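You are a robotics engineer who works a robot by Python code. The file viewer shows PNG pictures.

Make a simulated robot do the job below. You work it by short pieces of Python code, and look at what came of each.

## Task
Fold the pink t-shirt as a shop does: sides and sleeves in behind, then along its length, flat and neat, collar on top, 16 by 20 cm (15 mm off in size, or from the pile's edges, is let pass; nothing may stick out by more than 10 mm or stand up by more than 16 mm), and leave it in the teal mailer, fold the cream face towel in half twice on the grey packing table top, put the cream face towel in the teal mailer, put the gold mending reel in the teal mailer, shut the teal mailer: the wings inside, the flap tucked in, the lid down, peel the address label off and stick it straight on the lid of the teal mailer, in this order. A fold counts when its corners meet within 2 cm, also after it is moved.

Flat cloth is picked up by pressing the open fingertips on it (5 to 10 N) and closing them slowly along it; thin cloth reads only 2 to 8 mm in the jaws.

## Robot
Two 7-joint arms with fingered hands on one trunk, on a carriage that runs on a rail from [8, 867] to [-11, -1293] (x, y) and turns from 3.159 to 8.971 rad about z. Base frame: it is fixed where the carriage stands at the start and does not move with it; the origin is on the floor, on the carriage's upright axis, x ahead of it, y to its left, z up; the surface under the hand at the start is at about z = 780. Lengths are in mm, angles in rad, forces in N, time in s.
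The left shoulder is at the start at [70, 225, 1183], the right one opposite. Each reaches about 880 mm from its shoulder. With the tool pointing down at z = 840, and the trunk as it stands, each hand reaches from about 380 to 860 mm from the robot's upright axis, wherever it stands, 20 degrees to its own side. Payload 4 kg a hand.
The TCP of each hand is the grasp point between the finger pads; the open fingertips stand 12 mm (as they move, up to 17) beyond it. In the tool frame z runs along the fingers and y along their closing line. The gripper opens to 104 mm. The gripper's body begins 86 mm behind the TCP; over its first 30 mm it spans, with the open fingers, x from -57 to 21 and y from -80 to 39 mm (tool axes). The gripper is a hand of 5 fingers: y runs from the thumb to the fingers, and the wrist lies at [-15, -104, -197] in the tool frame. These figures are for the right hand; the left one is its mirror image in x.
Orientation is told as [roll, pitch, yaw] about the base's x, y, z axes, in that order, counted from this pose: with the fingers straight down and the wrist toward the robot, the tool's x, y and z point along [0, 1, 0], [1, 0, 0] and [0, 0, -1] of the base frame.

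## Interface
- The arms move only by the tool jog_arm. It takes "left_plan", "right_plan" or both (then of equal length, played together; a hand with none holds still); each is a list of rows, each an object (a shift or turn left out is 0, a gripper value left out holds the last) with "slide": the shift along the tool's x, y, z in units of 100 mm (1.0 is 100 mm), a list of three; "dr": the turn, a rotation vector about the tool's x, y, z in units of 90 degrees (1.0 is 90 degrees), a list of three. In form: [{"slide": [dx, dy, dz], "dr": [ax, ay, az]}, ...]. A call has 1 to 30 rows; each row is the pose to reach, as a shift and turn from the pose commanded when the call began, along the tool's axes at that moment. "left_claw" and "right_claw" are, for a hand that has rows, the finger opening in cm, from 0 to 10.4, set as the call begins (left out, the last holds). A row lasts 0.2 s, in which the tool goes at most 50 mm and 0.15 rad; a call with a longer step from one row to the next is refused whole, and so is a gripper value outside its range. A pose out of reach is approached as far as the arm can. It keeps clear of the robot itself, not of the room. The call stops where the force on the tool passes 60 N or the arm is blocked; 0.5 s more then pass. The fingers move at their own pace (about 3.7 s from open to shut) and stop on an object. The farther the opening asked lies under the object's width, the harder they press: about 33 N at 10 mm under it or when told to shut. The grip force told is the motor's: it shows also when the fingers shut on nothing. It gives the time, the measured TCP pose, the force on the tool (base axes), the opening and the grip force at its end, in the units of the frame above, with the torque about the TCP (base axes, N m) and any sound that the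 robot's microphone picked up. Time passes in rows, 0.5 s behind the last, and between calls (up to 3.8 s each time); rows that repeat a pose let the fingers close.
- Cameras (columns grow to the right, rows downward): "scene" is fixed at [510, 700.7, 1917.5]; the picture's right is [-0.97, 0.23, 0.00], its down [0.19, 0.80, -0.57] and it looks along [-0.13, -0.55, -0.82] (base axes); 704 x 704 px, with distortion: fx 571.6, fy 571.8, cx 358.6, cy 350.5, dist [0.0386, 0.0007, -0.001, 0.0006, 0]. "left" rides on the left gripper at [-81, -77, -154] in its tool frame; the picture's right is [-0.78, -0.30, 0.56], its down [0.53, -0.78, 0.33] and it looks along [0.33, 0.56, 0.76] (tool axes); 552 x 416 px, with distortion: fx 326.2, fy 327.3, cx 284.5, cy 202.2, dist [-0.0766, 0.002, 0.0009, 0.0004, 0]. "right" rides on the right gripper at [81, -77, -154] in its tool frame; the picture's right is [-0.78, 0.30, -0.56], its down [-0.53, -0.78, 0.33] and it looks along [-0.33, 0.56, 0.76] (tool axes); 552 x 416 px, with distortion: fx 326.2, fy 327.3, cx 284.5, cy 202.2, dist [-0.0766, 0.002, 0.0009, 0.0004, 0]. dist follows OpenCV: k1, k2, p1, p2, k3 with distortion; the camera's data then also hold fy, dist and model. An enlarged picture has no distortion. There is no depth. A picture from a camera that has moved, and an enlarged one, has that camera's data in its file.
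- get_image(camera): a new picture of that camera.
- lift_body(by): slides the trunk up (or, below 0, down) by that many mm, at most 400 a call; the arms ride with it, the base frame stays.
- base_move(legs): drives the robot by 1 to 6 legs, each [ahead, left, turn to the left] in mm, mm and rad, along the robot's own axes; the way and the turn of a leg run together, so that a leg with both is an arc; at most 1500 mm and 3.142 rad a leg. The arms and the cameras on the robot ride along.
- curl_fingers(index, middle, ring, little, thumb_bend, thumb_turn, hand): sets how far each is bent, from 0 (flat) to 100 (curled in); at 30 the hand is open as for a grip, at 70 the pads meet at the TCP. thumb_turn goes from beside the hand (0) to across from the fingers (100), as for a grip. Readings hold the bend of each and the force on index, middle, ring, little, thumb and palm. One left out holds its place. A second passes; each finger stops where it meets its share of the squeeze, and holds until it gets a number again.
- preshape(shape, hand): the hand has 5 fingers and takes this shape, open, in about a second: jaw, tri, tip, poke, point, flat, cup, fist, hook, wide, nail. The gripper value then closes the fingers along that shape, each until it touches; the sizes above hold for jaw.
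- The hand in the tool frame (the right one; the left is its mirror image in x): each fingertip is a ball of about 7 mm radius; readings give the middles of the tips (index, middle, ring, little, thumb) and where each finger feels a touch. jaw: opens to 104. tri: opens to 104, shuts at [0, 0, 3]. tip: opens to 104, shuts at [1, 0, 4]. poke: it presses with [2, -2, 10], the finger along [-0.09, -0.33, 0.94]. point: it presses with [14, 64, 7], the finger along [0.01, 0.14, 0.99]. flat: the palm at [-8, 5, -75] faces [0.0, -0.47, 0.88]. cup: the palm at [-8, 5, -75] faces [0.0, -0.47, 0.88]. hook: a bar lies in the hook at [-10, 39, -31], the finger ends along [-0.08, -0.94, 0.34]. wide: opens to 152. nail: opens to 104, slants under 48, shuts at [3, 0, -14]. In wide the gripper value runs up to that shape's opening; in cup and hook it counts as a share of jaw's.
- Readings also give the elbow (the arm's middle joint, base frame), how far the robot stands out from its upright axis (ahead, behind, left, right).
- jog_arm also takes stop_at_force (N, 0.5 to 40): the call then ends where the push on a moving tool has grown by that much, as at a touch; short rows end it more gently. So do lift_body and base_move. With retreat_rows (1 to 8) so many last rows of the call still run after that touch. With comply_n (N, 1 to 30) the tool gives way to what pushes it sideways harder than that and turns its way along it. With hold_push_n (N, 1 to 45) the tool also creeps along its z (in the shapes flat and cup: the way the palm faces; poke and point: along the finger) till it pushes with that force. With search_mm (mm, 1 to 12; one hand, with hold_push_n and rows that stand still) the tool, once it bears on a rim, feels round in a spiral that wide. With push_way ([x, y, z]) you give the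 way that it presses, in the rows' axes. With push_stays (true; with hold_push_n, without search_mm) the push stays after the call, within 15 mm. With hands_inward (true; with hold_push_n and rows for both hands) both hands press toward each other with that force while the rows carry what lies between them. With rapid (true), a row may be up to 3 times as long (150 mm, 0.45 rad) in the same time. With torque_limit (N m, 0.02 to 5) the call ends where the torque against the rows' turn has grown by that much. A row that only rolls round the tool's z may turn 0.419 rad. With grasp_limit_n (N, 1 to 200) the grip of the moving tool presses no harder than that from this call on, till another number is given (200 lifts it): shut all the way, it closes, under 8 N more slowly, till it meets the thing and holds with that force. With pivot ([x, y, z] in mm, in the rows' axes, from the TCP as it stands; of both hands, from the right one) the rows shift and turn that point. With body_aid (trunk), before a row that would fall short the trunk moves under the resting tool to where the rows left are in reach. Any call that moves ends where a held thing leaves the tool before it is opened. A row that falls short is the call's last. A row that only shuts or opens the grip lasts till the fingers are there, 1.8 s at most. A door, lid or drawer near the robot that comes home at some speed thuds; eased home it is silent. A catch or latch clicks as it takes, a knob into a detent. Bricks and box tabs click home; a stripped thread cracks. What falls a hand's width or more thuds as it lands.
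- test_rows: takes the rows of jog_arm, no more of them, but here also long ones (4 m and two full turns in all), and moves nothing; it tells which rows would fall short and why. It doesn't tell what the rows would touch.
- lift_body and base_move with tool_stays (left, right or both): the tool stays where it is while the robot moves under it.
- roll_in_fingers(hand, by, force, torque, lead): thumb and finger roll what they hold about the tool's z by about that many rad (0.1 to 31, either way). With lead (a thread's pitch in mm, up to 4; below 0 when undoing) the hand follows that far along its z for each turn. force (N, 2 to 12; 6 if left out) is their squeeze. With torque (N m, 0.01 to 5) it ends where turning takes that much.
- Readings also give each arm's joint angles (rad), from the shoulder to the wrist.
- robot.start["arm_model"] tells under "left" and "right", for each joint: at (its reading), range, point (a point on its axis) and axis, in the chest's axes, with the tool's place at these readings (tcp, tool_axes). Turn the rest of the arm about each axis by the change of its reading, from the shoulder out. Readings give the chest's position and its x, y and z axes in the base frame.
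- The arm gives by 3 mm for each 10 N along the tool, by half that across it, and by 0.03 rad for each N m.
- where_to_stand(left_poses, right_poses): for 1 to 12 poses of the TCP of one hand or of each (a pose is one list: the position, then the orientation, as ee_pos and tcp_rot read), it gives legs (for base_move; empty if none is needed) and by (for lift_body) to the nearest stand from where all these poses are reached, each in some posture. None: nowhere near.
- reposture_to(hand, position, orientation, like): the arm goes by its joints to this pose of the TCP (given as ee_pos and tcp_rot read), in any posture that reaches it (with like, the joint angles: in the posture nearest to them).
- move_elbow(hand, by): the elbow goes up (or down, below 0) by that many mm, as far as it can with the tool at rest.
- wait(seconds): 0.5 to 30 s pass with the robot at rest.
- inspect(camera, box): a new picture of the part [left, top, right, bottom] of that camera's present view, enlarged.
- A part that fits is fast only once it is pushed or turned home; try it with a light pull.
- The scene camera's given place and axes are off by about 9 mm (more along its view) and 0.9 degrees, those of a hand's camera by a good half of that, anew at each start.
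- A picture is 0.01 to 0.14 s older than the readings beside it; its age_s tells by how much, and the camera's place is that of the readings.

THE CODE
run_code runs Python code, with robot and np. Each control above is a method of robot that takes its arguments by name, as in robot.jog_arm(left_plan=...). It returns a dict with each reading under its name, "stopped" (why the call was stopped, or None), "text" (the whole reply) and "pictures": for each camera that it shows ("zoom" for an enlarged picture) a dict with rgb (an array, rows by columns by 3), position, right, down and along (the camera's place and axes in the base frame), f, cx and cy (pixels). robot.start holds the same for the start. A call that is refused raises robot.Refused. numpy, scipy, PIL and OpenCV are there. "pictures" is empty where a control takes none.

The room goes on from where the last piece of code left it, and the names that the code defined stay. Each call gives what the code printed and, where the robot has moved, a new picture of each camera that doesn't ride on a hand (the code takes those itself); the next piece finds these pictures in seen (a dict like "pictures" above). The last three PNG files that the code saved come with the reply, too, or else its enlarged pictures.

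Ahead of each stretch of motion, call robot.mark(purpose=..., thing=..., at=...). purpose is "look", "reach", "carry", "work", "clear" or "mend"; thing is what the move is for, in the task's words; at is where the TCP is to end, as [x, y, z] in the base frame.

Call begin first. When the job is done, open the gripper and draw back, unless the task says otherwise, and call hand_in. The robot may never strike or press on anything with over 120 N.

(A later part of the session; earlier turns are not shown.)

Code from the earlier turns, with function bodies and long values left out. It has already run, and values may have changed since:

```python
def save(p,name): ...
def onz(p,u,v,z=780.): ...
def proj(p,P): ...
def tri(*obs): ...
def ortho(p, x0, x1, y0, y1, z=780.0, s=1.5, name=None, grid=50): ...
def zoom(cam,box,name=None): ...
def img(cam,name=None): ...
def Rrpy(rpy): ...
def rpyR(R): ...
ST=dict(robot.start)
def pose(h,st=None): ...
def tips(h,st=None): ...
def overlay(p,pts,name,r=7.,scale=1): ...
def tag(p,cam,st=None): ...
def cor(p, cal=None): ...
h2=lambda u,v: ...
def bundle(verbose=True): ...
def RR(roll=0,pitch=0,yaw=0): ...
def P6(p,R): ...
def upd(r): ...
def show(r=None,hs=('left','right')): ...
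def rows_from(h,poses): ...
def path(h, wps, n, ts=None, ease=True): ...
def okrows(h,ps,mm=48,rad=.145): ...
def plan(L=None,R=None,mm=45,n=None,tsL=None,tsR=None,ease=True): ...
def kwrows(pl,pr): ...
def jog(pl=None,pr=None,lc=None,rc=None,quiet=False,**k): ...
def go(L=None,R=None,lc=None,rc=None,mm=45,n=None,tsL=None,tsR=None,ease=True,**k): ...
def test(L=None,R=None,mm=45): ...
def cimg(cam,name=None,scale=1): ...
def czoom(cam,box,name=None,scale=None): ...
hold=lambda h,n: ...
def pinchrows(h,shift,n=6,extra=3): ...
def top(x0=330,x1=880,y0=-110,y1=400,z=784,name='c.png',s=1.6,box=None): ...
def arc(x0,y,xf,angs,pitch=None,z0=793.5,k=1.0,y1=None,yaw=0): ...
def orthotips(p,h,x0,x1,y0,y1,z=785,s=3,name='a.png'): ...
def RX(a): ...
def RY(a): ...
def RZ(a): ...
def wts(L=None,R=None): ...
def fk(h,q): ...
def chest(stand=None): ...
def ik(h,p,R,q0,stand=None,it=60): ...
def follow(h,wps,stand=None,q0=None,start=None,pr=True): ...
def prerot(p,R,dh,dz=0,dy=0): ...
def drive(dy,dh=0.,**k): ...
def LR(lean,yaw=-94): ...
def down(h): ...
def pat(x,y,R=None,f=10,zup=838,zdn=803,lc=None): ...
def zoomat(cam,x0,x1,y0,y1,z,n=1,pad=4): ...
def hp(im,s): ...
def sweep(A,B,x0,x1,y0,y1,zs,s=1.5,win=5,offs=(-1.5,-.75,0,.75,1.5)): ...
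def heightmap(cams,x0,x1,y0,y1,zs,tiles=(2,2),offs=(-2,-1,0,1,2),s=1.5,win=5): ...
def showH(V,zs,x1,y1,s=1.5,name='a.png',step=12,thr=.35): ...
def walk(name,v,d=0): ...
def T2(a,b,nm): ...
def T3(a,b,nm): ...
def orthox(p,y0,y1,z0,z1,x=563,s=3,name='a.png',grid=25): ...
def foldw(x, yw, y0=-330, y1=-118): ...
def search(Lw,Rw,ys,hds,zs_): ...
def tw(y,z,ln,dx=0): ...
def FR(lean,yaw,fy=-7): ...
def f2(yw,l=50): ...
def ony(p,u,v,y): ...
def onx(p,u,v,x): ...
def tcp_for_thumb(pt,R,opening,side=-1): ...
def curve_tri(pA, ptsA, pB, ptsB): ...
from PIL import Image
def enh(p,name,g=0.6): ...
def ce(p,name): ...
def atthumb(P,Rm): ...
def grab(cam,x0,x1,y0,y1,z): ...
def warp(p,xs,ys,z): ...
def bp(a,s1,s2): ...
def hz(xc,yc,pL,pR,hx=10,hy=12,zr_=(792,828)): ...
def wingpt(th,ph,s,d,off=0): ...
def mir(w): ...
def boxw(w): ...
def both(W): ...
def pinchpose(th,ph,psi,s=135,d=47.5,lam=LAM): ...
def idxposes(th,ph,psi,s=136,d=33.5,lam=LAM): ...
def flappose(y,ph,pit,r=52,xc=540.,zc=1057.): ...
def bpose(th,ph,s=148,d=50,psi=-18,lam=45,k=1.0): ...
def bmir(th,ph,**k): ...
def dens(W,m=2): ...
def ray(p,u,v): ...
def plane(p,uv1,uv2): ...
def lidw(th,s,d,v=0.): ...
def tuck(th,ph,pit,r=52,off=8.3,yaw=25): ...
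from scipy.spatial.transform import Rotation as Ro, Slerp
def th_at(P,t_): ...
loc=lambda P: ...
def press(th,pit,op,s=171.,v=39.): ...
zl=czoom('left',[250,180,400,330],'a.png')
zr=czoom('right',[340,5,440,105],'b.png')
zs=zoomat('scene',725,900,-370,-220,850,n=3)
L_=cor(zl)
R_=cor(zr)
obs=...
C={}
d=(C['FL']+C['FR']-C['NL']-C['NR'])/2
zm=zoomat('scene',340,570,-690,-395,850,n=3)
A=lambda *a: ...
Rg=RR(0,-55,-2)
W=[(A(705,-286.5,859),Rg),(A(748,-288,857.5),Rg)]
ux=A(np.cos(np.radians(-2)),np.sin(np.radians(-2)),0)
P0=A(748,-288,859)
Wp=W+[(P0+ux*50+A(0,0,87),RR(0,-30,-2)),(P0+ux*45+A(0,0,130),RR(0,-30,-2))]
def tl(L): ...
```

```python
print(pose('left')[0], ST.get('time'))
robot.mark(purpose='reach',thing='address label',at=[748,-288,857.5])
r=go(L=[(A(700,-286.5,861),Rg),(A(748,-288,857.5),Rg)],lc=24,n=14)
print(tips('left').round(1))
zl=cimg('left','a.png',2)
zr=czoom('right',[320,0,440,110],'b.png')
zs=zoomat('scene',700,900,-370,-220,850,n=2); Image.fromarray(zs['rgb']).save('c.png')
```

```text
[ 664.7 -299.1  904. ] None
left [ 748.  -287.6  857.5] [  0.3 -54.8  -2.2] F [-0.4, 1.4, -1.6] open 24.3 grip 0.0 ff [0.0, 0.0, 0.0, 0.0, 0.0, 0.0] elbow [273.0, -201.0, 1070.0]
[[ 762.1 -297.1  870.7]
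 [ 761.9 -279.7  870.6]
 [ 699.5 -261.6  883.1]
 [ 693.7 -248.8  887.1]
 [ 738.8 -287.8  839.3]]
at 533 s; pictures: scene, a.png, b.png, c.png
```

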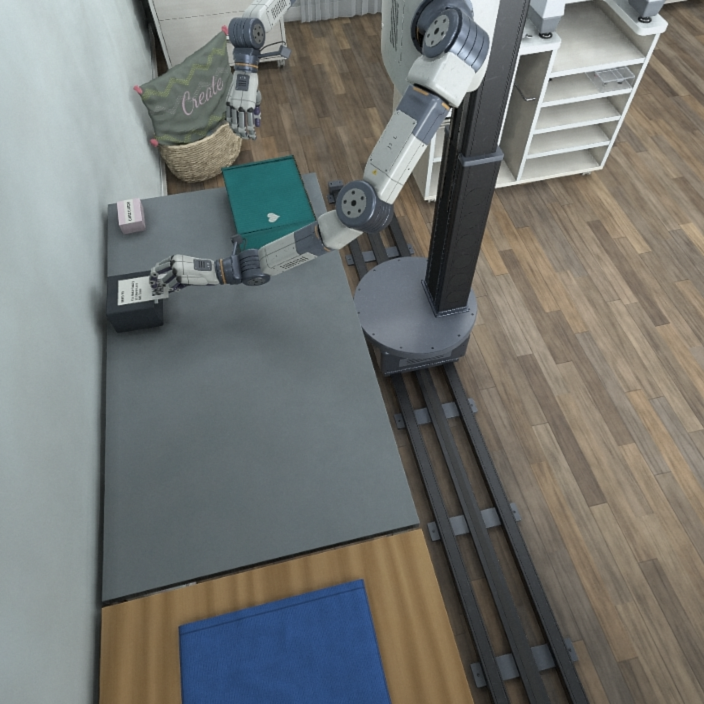

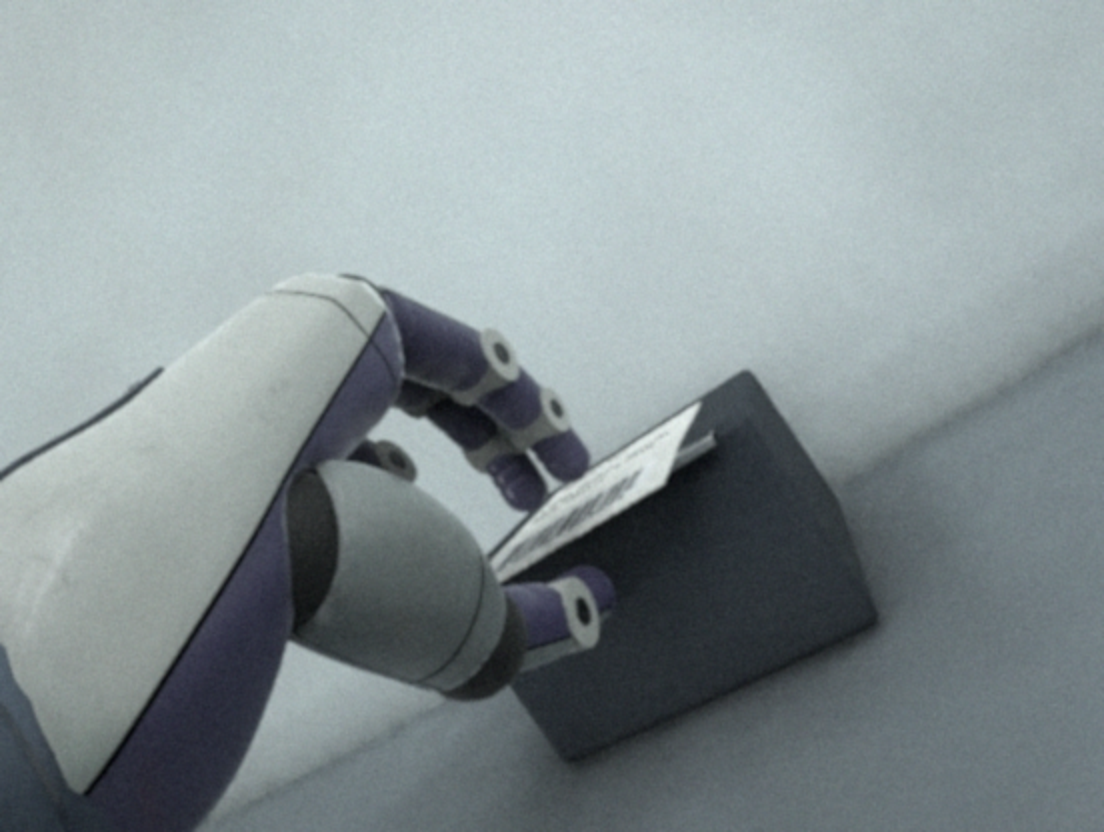

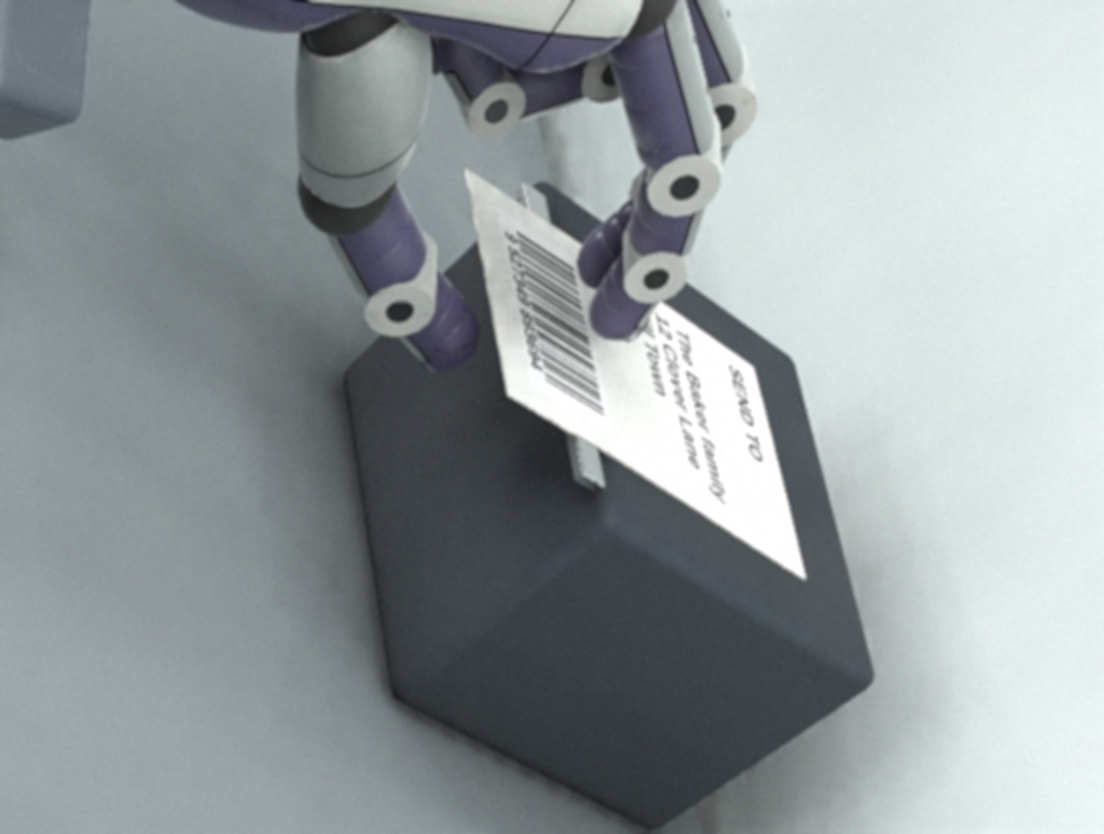

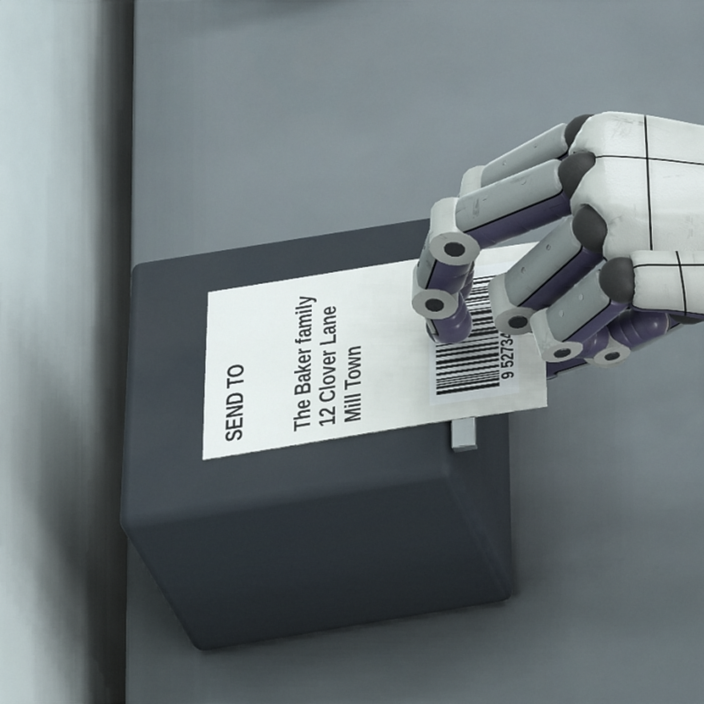

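```python
robot.mark(purpose='reach',thing='address label',at=[748,-288,859.5])
r=jog([(A(748,-287.8,858.5),Rg)]+[(A(748,-287.8,859.5),Rg)]*5,None,lc=0,grasp_limit_n=10)
print(r['text'][-900:])
print(tips('left').round(1))
zl=czoom('left',[200,170,380,330],'a.png')
zr=czoom('right',[320,0,440,110],'b.png')
zs=zoomat('scene',700,900,-370,-220,850,n=2); Image.fromarray(zs['rgb']).save('c.png')
```

```text
left [ 748.8 -287.7  863.2] [ -0.2 -55.8  -1.8] F [0.8, 1.7, 3.2] open 0.0 grip 10.1 ff [11.2, 3.2, 0.0, 0.0, 9.2, 0.0] elbow [273.0, -201.0, 1071.0]
0, 1071.0]
right_ee_pos: [452.9, -713.3, 940.6]
right_tcp_rot: [0.009, 0.007, 1.136]
right_force: [-0.6, 0.0, 0.2]
right_mean force: [-0.53, -0.13, 0.19]
right_torque: [-0.05, -0.07, -0.04]
right_opening: 40.1
right_gripper_force: 0.0
right_shape: jaw
right_bend: [55.0, 55.0, 54.0, 54.0, 55.0, 100.0]
right_finger forces: [0.0, 0.1, 0.0, 0.1, 0.0, 0.0]
right_fingertips: [[6.3, 27.0, 4.0], [-10.3, 26.9, 4.6], [-26.9, 28.0, 0.4], [-42.5, 29.7, -12.2], [0.2, -28.1, 3.0]]
right_joint angles: [0.794, 0.998, -1.159, 1.957, 1.304, -0.864, -0.323]
right_elbow: [212.0, -1050.0, 1177.0]
left joints allow a turn about the tool's z of: [2.269, -5.061]
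trunk travel left (down, up): [-807.0, 133.0]
robot x, y, heading: [-4.3, -551.7, -0.003]
stands out: [770.0, 230.0, 1640.0, 960.0]
chest position: [-5.5, -548.6, 1311.4]
chest axes: [[1.0, -0.003, 0.0006], [0.003, 1.0, 0.0002], [-0.0006, -0.0002, 1.0]]
[[ 754.4 -296.9  863.8]
 [ 754.  -279.3  865.8]
 [ 696.4 -261.   890.4]
 [ 691.3 -249.3  894.5]
 [ 747.  -287.9  855.6]]
at 534 s; pictures: scene, a.png, b.png, c.png
```

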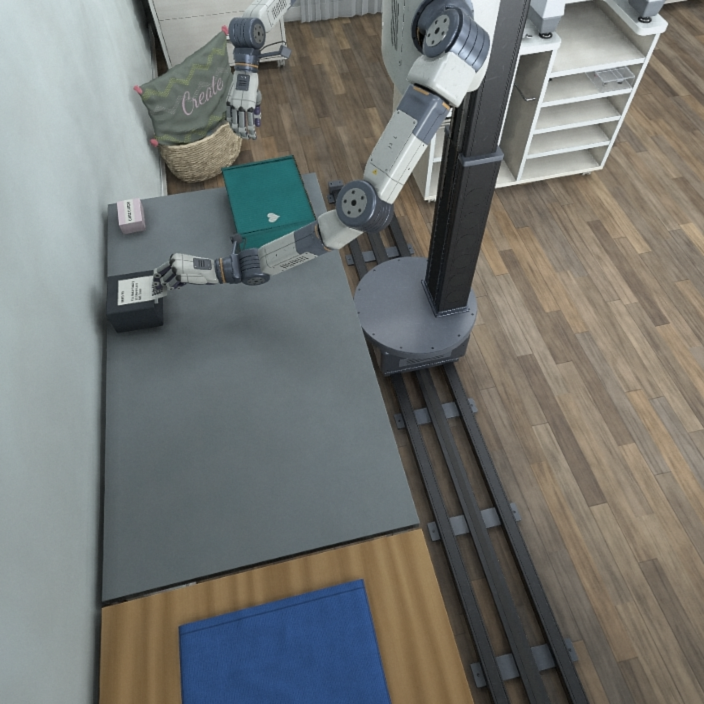

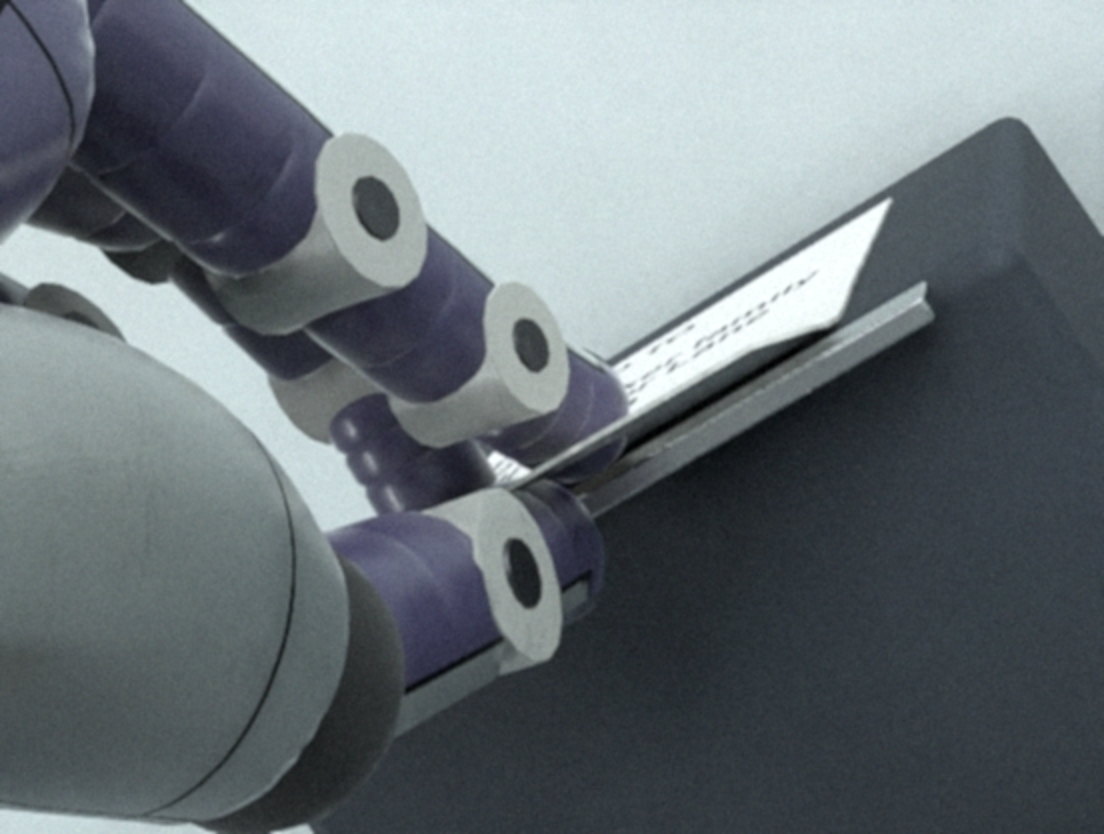

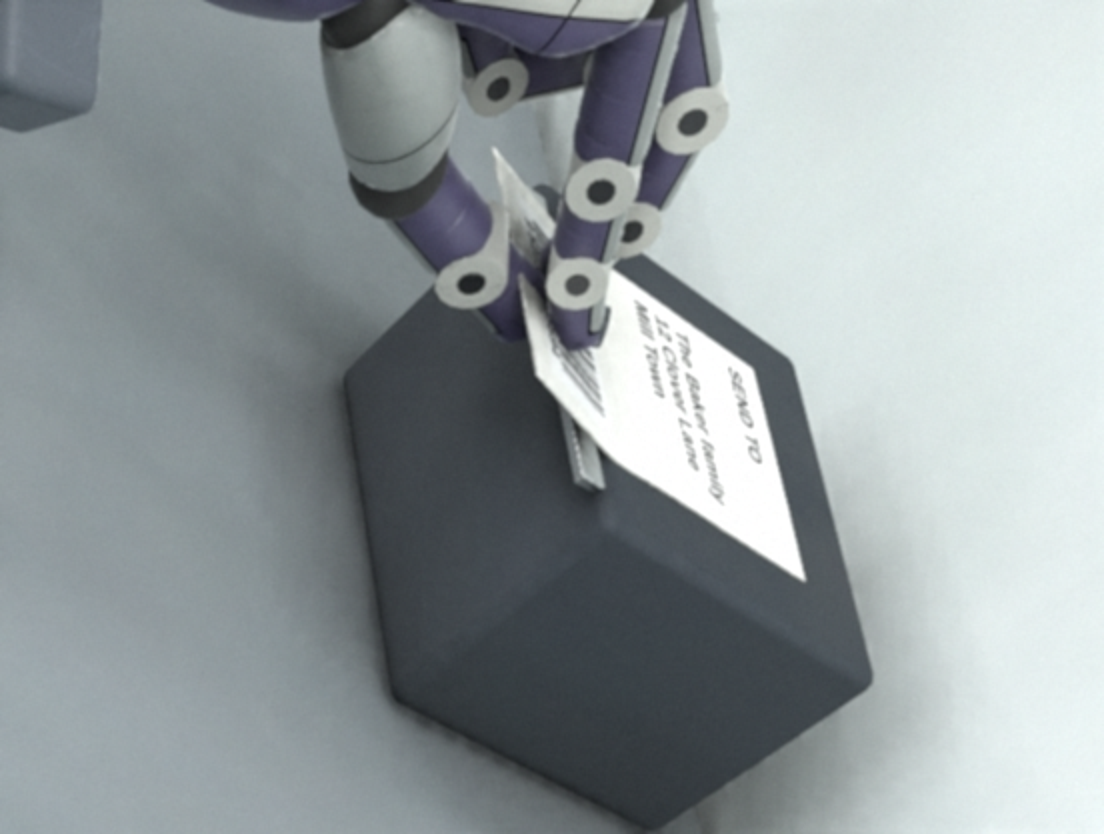

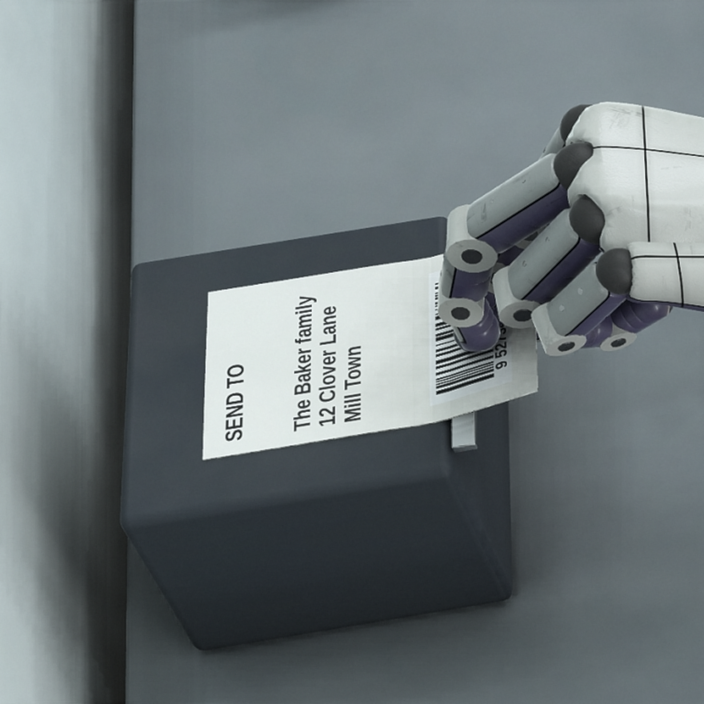

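```python
def peelpose(L,th):
    R=RR(0,-(90-th) if th>35 else -55,-2)
    c=A(751,-287.9,854.5)+ux*L*(1-np.cos(np.radians(th)))+A(0,0,L*np.sin(np.radians(th)))
    return (c-R@A(0,0,3.5),R)
robot.mark(purpose='work',thing='address label',at=list(peelpose(55,56)[0]))
W=[peelpose(26,42),peelpose(40,50),peelpose(55,56)]
for w in W: print(w[0].round(1))
r=go(L=W,n=8,ease=False,stop_at_force=9)
print(r['text'][:300])
zl=cimg('left','a.png',2)
zr=czoom('right',[320,0,440,110],'b.png')
zs=zoomat('scene',700,900,-370,-220,870,n=2); Image.fromarray(zs['rgb']).save('c.png')
```

```text
[ 755.1 -288.   874.2]
[ 763.  -288.3  887.8]
[ 773.3 -288.7  903. ]
left [ 773.2 -289.5  898.8] [ -0.1 -33.6  -2.1] F [-0.4, 0.9, -1.0] open 0.0 grip 9.8 ff [5.6, 3.7, 0.1, 0.0, 9.9, 0.0] elbow [299.0, -161.0, 1124.0]
time_s: 536.8
left_ee_pos: [773.2, -289.5, 898.8]
left_tcp_rot: [-0.002, -0.586, -0.037]
left_force: [-0.4, 0.9, -1.0]
left_torque: [-0.12, -0.15, -0.14]
left_opening: 0.0
left_gripper_force: 9.8
left_shape: tri
left_bend: [70.0, 71.0, 100.0, 100.0, 70.0, 100.0]
left_finger forces: [5.6, 3.7, 0.1, 0
at 537 s; pictures: scene, a.png, b.png, c.png
```

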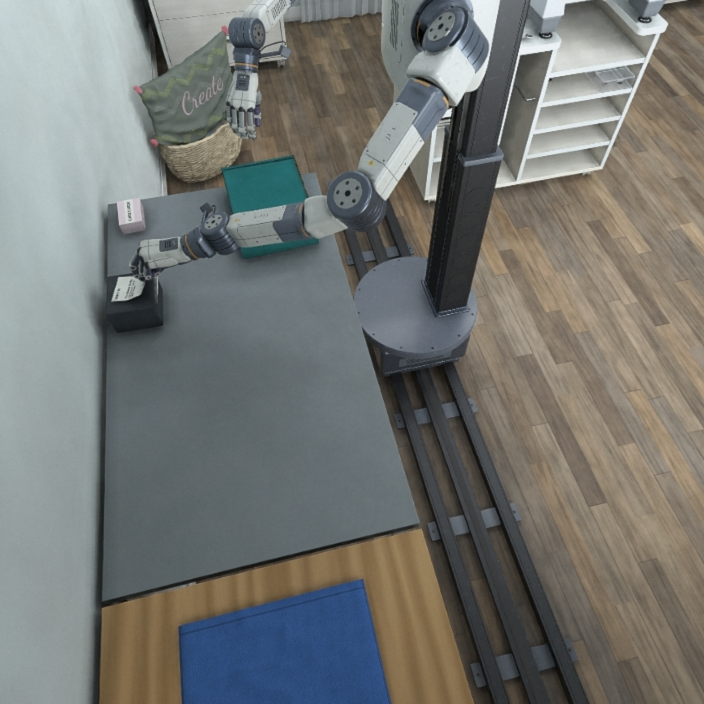

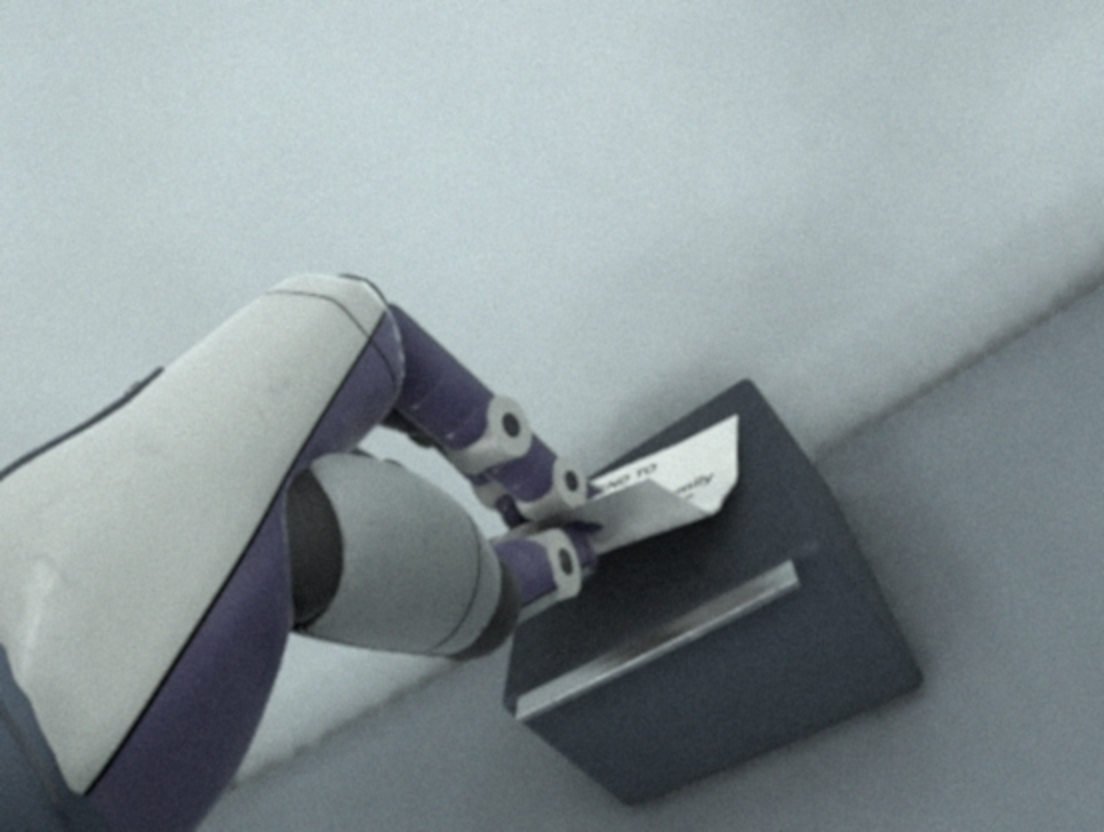

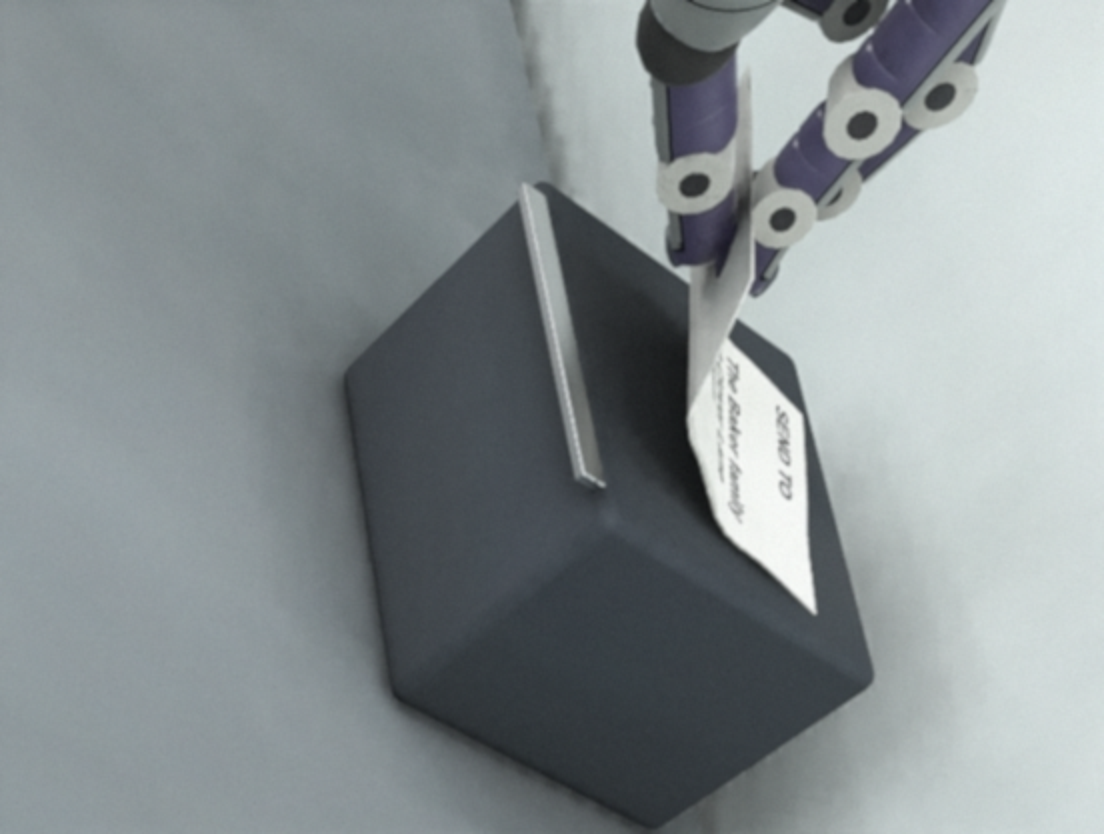

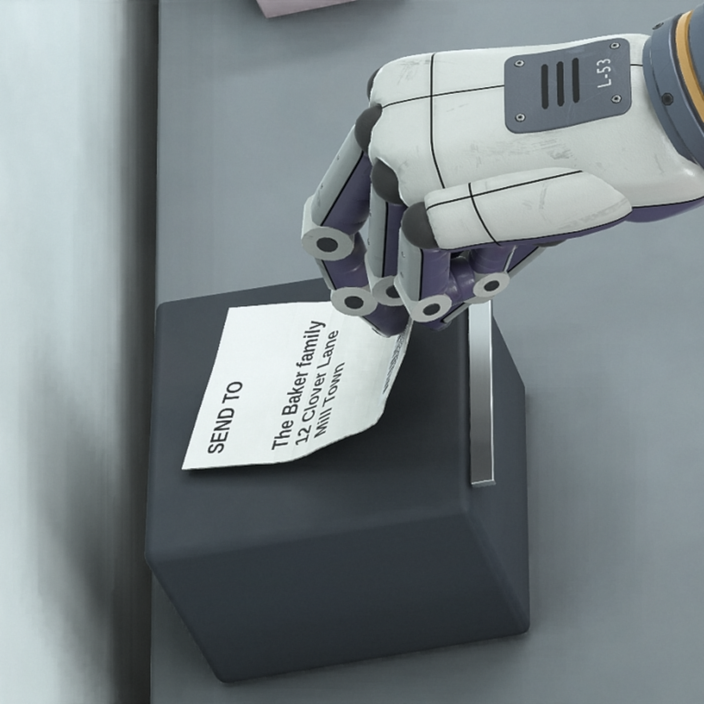

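```python
robot.mark(purpose='carry',thing='address label',at=[720,-350,985])
W=[(A(780,-290,950),RR(0,-30,-2)),(A(765,-305,980),RR(0,-30,-1)),(A(720,-350,985),RR(0,-30,0))]
r=go(L=W,n=12)
zl=cimg('left','a.png',2)
zr=cimg('right','b.png',2)
zs=zoomat('scene',680,840,-420,-280,940,n=2,pad=25); Image.fromarray(zs['rgb']).save('c.png')
```

```text
left [ 719.7 -349.4  984.8] [  0.4 -29.9  -0.2] F [-0.4, 0.9, -1.1] open 0.0 grip 10.0 ff [5.7, 3.7, 0.0, 0.0, 9.9, 0.0] elbow [304.0, -121.0, 1177.0]
at 540 s; pictures: scene, a.png, b.png, c.png
```

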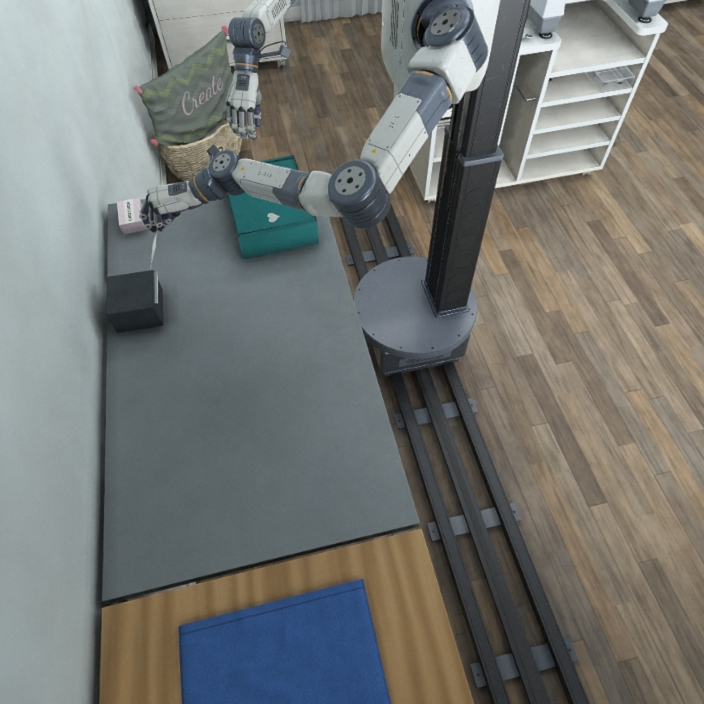

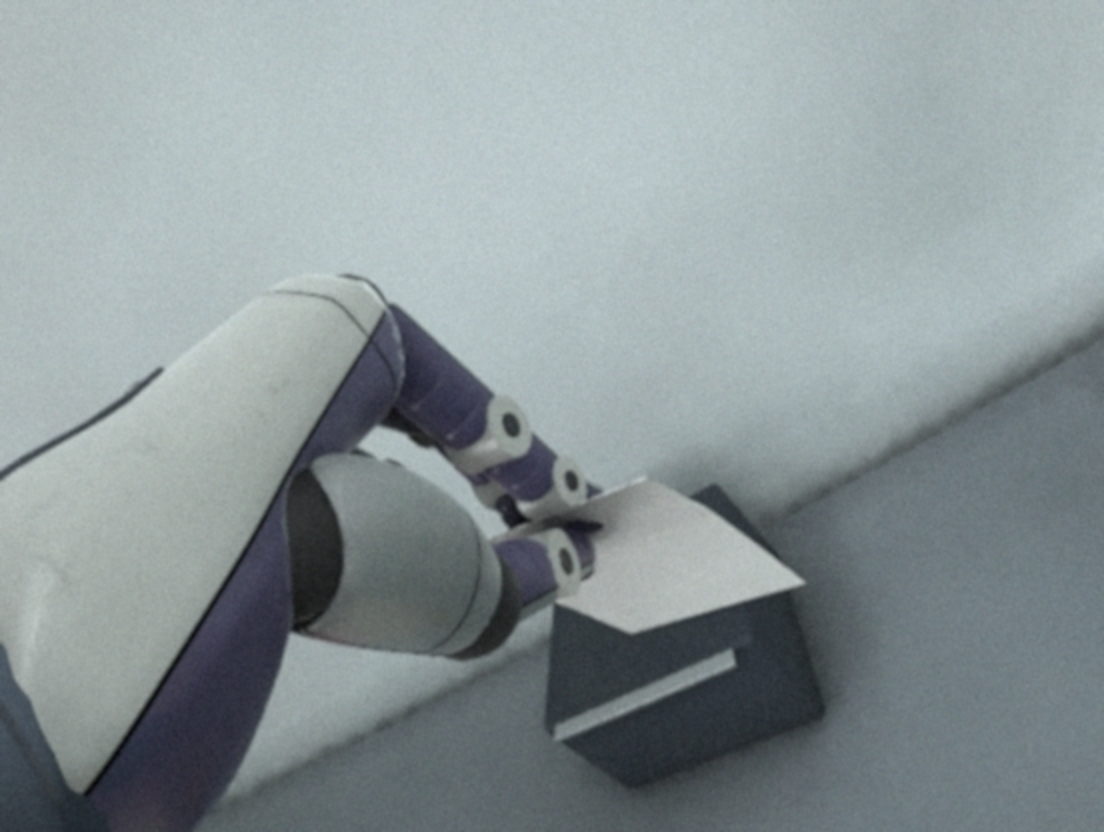

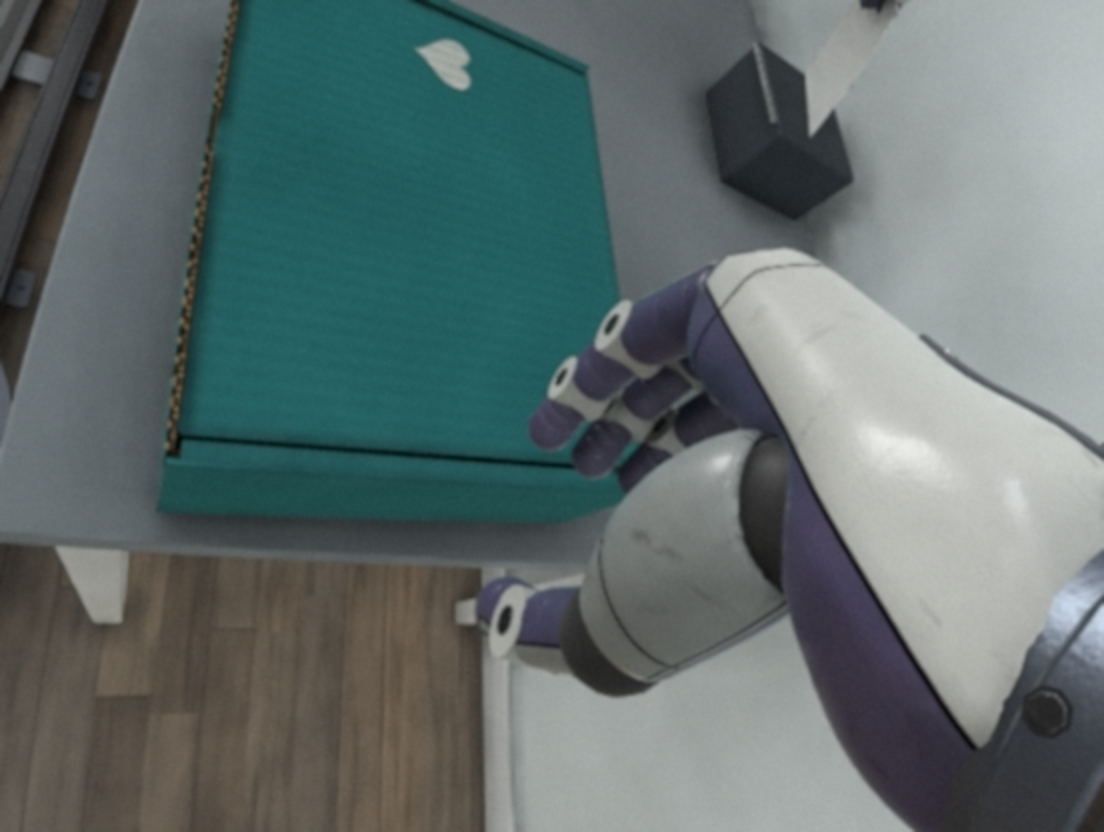

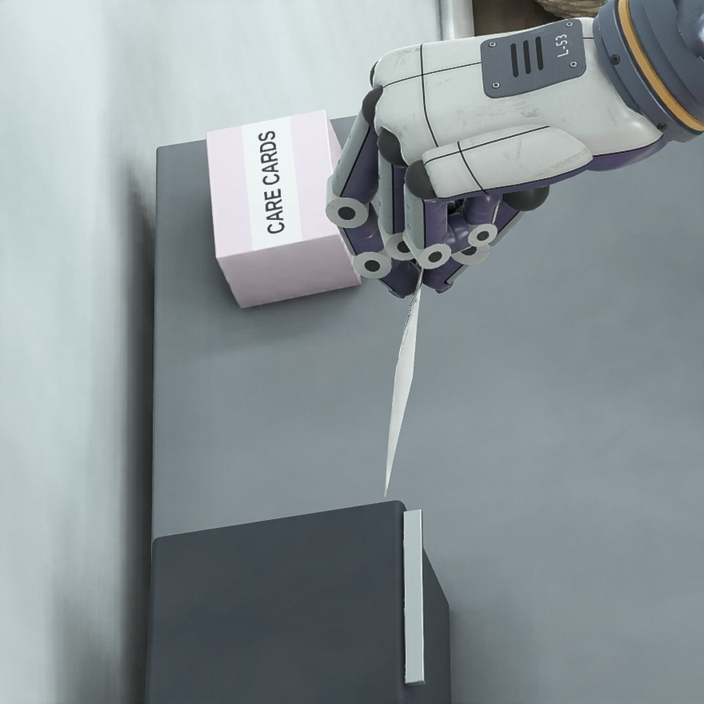

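```python
zl=czoom('left',[240,215,420,335],'a.png')
zr=czoom('right',[375,0,475,75],'b.png')
zs=zoomat('scene',700,780,-400,-290,930,n=3,pad=16); Image.fromarray(zs['rgb']).resize((1408,1408),Image.BICUBIC).save('c.png')
```

```text
at 540 s; pictures: a.png, b.png, c.png
```

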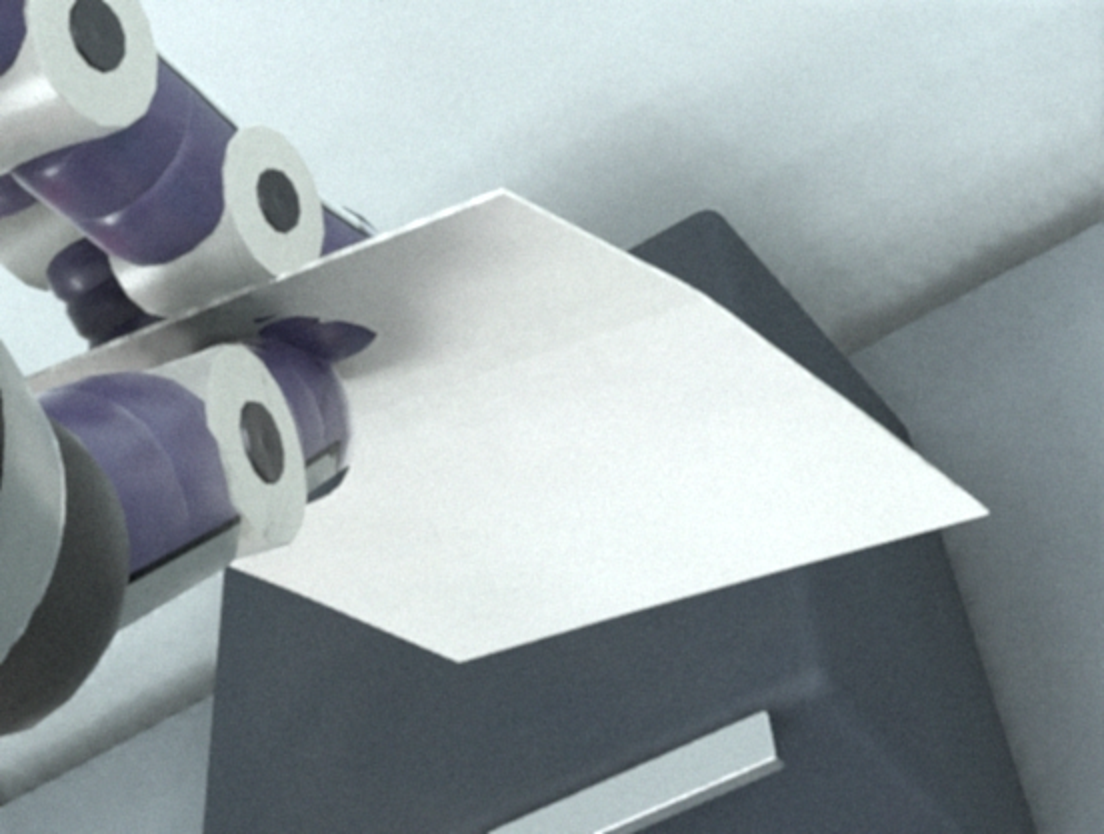

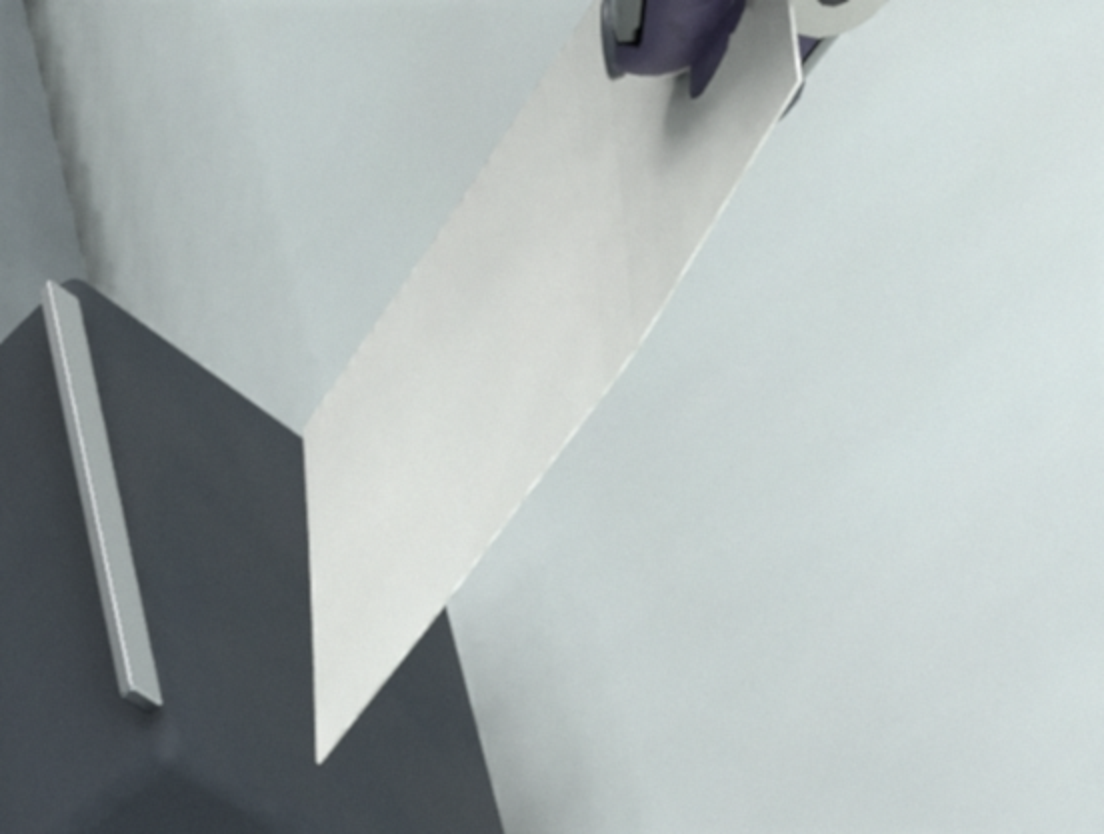

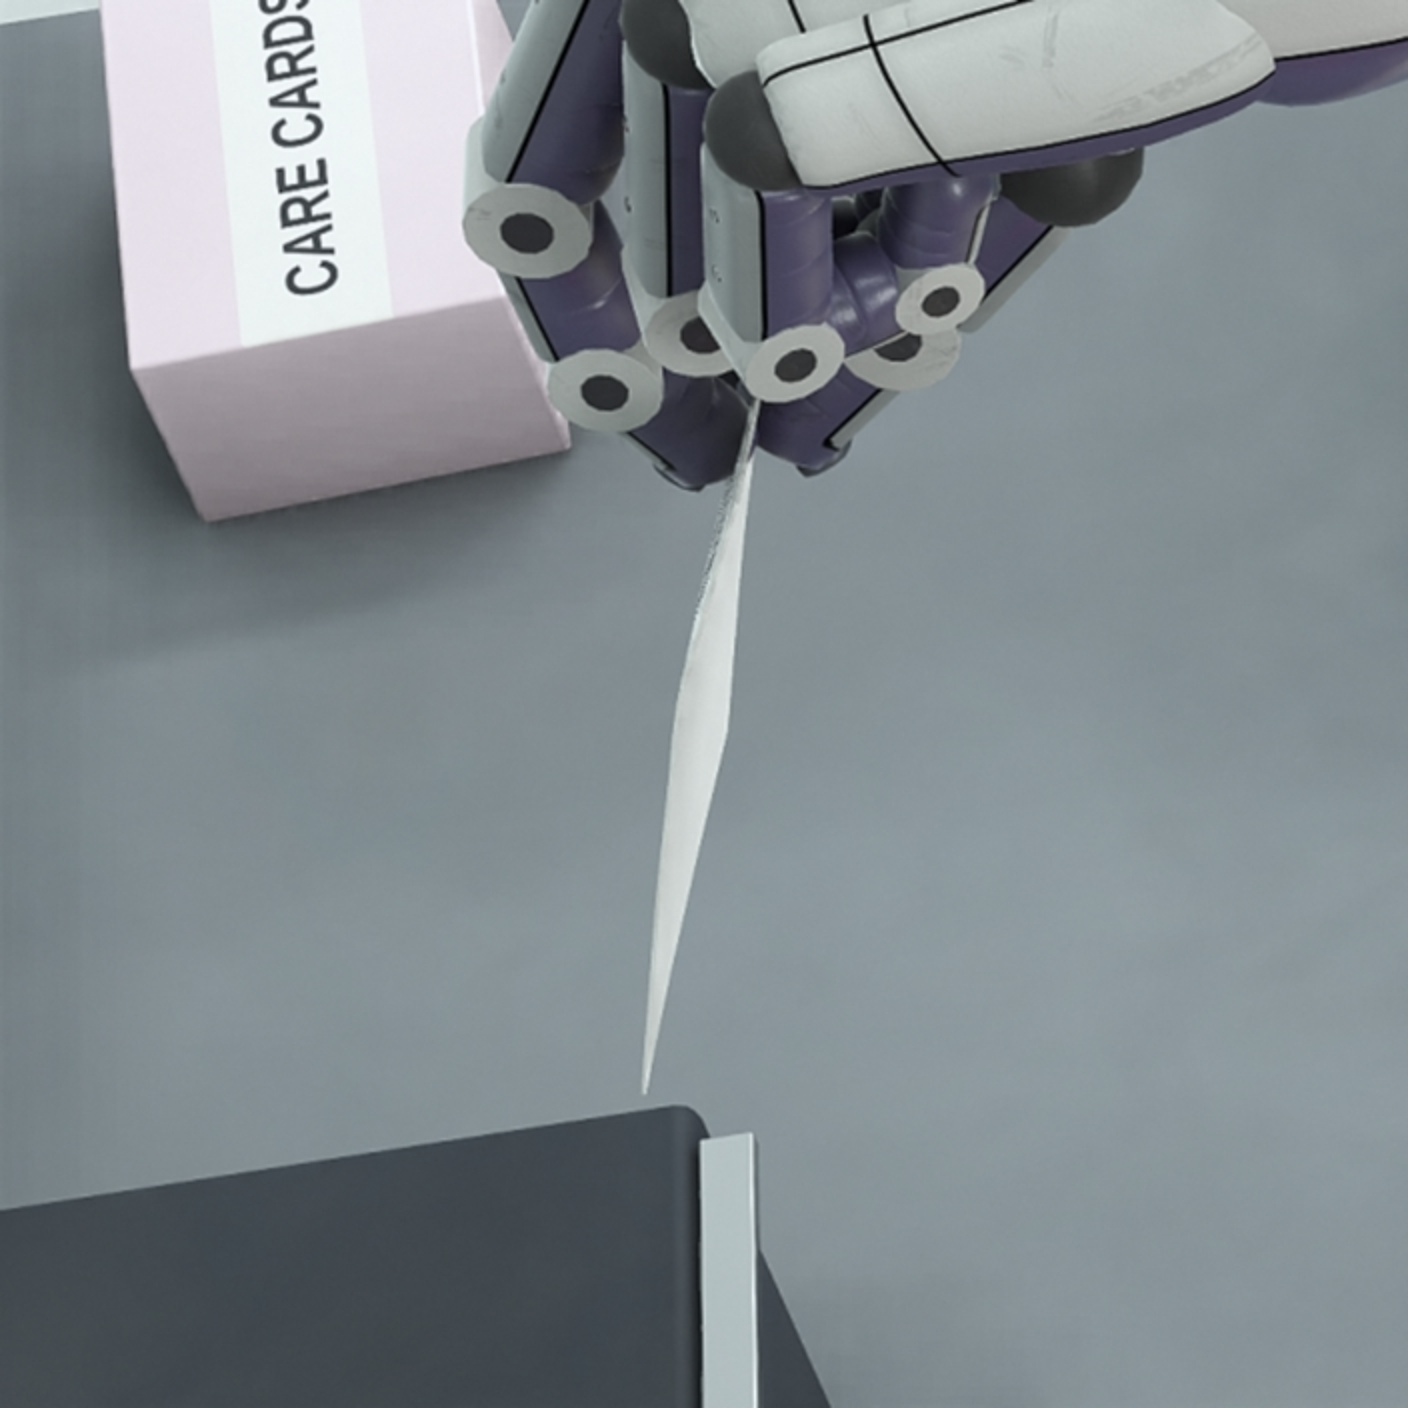

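```python
L_=cor(zl);R_=cor(zr)
p,R=pose('left')
C={}
for k,o in {'FL':[(L_,459,662),(R_,303,436),(zs,644,1095)],'FR':[(L_,989,512),(R_,318,765),(zs,727,738)],'NR':[(L_,502,188),(R_,802,80)],'MR':[(L_,712,298),(R_,640,345)]}.items():
    ob=[(a,*h2(u,v)) for a,u,v in o]
    P,e=tri(*ob); C[k]=P; print(k,P.round(1),e,'tool',(R.T@(P-p)).round(1), 'LR only',tri(*ob[:2])[0].round(1), tri(ob[0],ob[-1])[0].round(1))
for a,b in(('FL','FR'),('NR','FR'),('NR','MR'),('MR','FR')):
    d=C[b]-C[a]; print(a,b,d.round(1),np.linalg.norm(d).round(1))
```

```text
FL [ 763.3 -312.3  891.9] [1.8, 1.7, 0.6] tool [ 36.5  -8.6 102.5] LR only [ 767.7 -308.4  888.5] [ 762.4 -311.3  893.3]
FR [ 750.3 -386.4  886.7] [1.0, 1.2, 0.7] tool [-37.6 -22.3 100.1] LR only [ 752.5 -385.2  885.3] [ 749.5 -385.5  887.6]
NR [ 708.4 -383.5  991.6] [0.4, 0.4] tool [-34.1  -6.3 -11.7] LR only [ 708.4 -383.5  991.6] [ 708.4 -383.5  991.6]
MR [ 723.9 -386.1  958.6] [0.7, 0.7] tool [-36.8  -9.3  24.6] LR only [ 723.9 -386.1  958.6] [ 723.9 -386.1  958.6]
FL FR [-13.  -74.   -5.1] 75.3
NR FR [  41.9   -2.8 -104.9] 113.0
NR MR [ 15.6  -2.5 -33. ] 36.6
MR FR [ 26.4  -0.3 -71.9] 76.5
at 540 s; pictures: none, as the robot has not moved
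```

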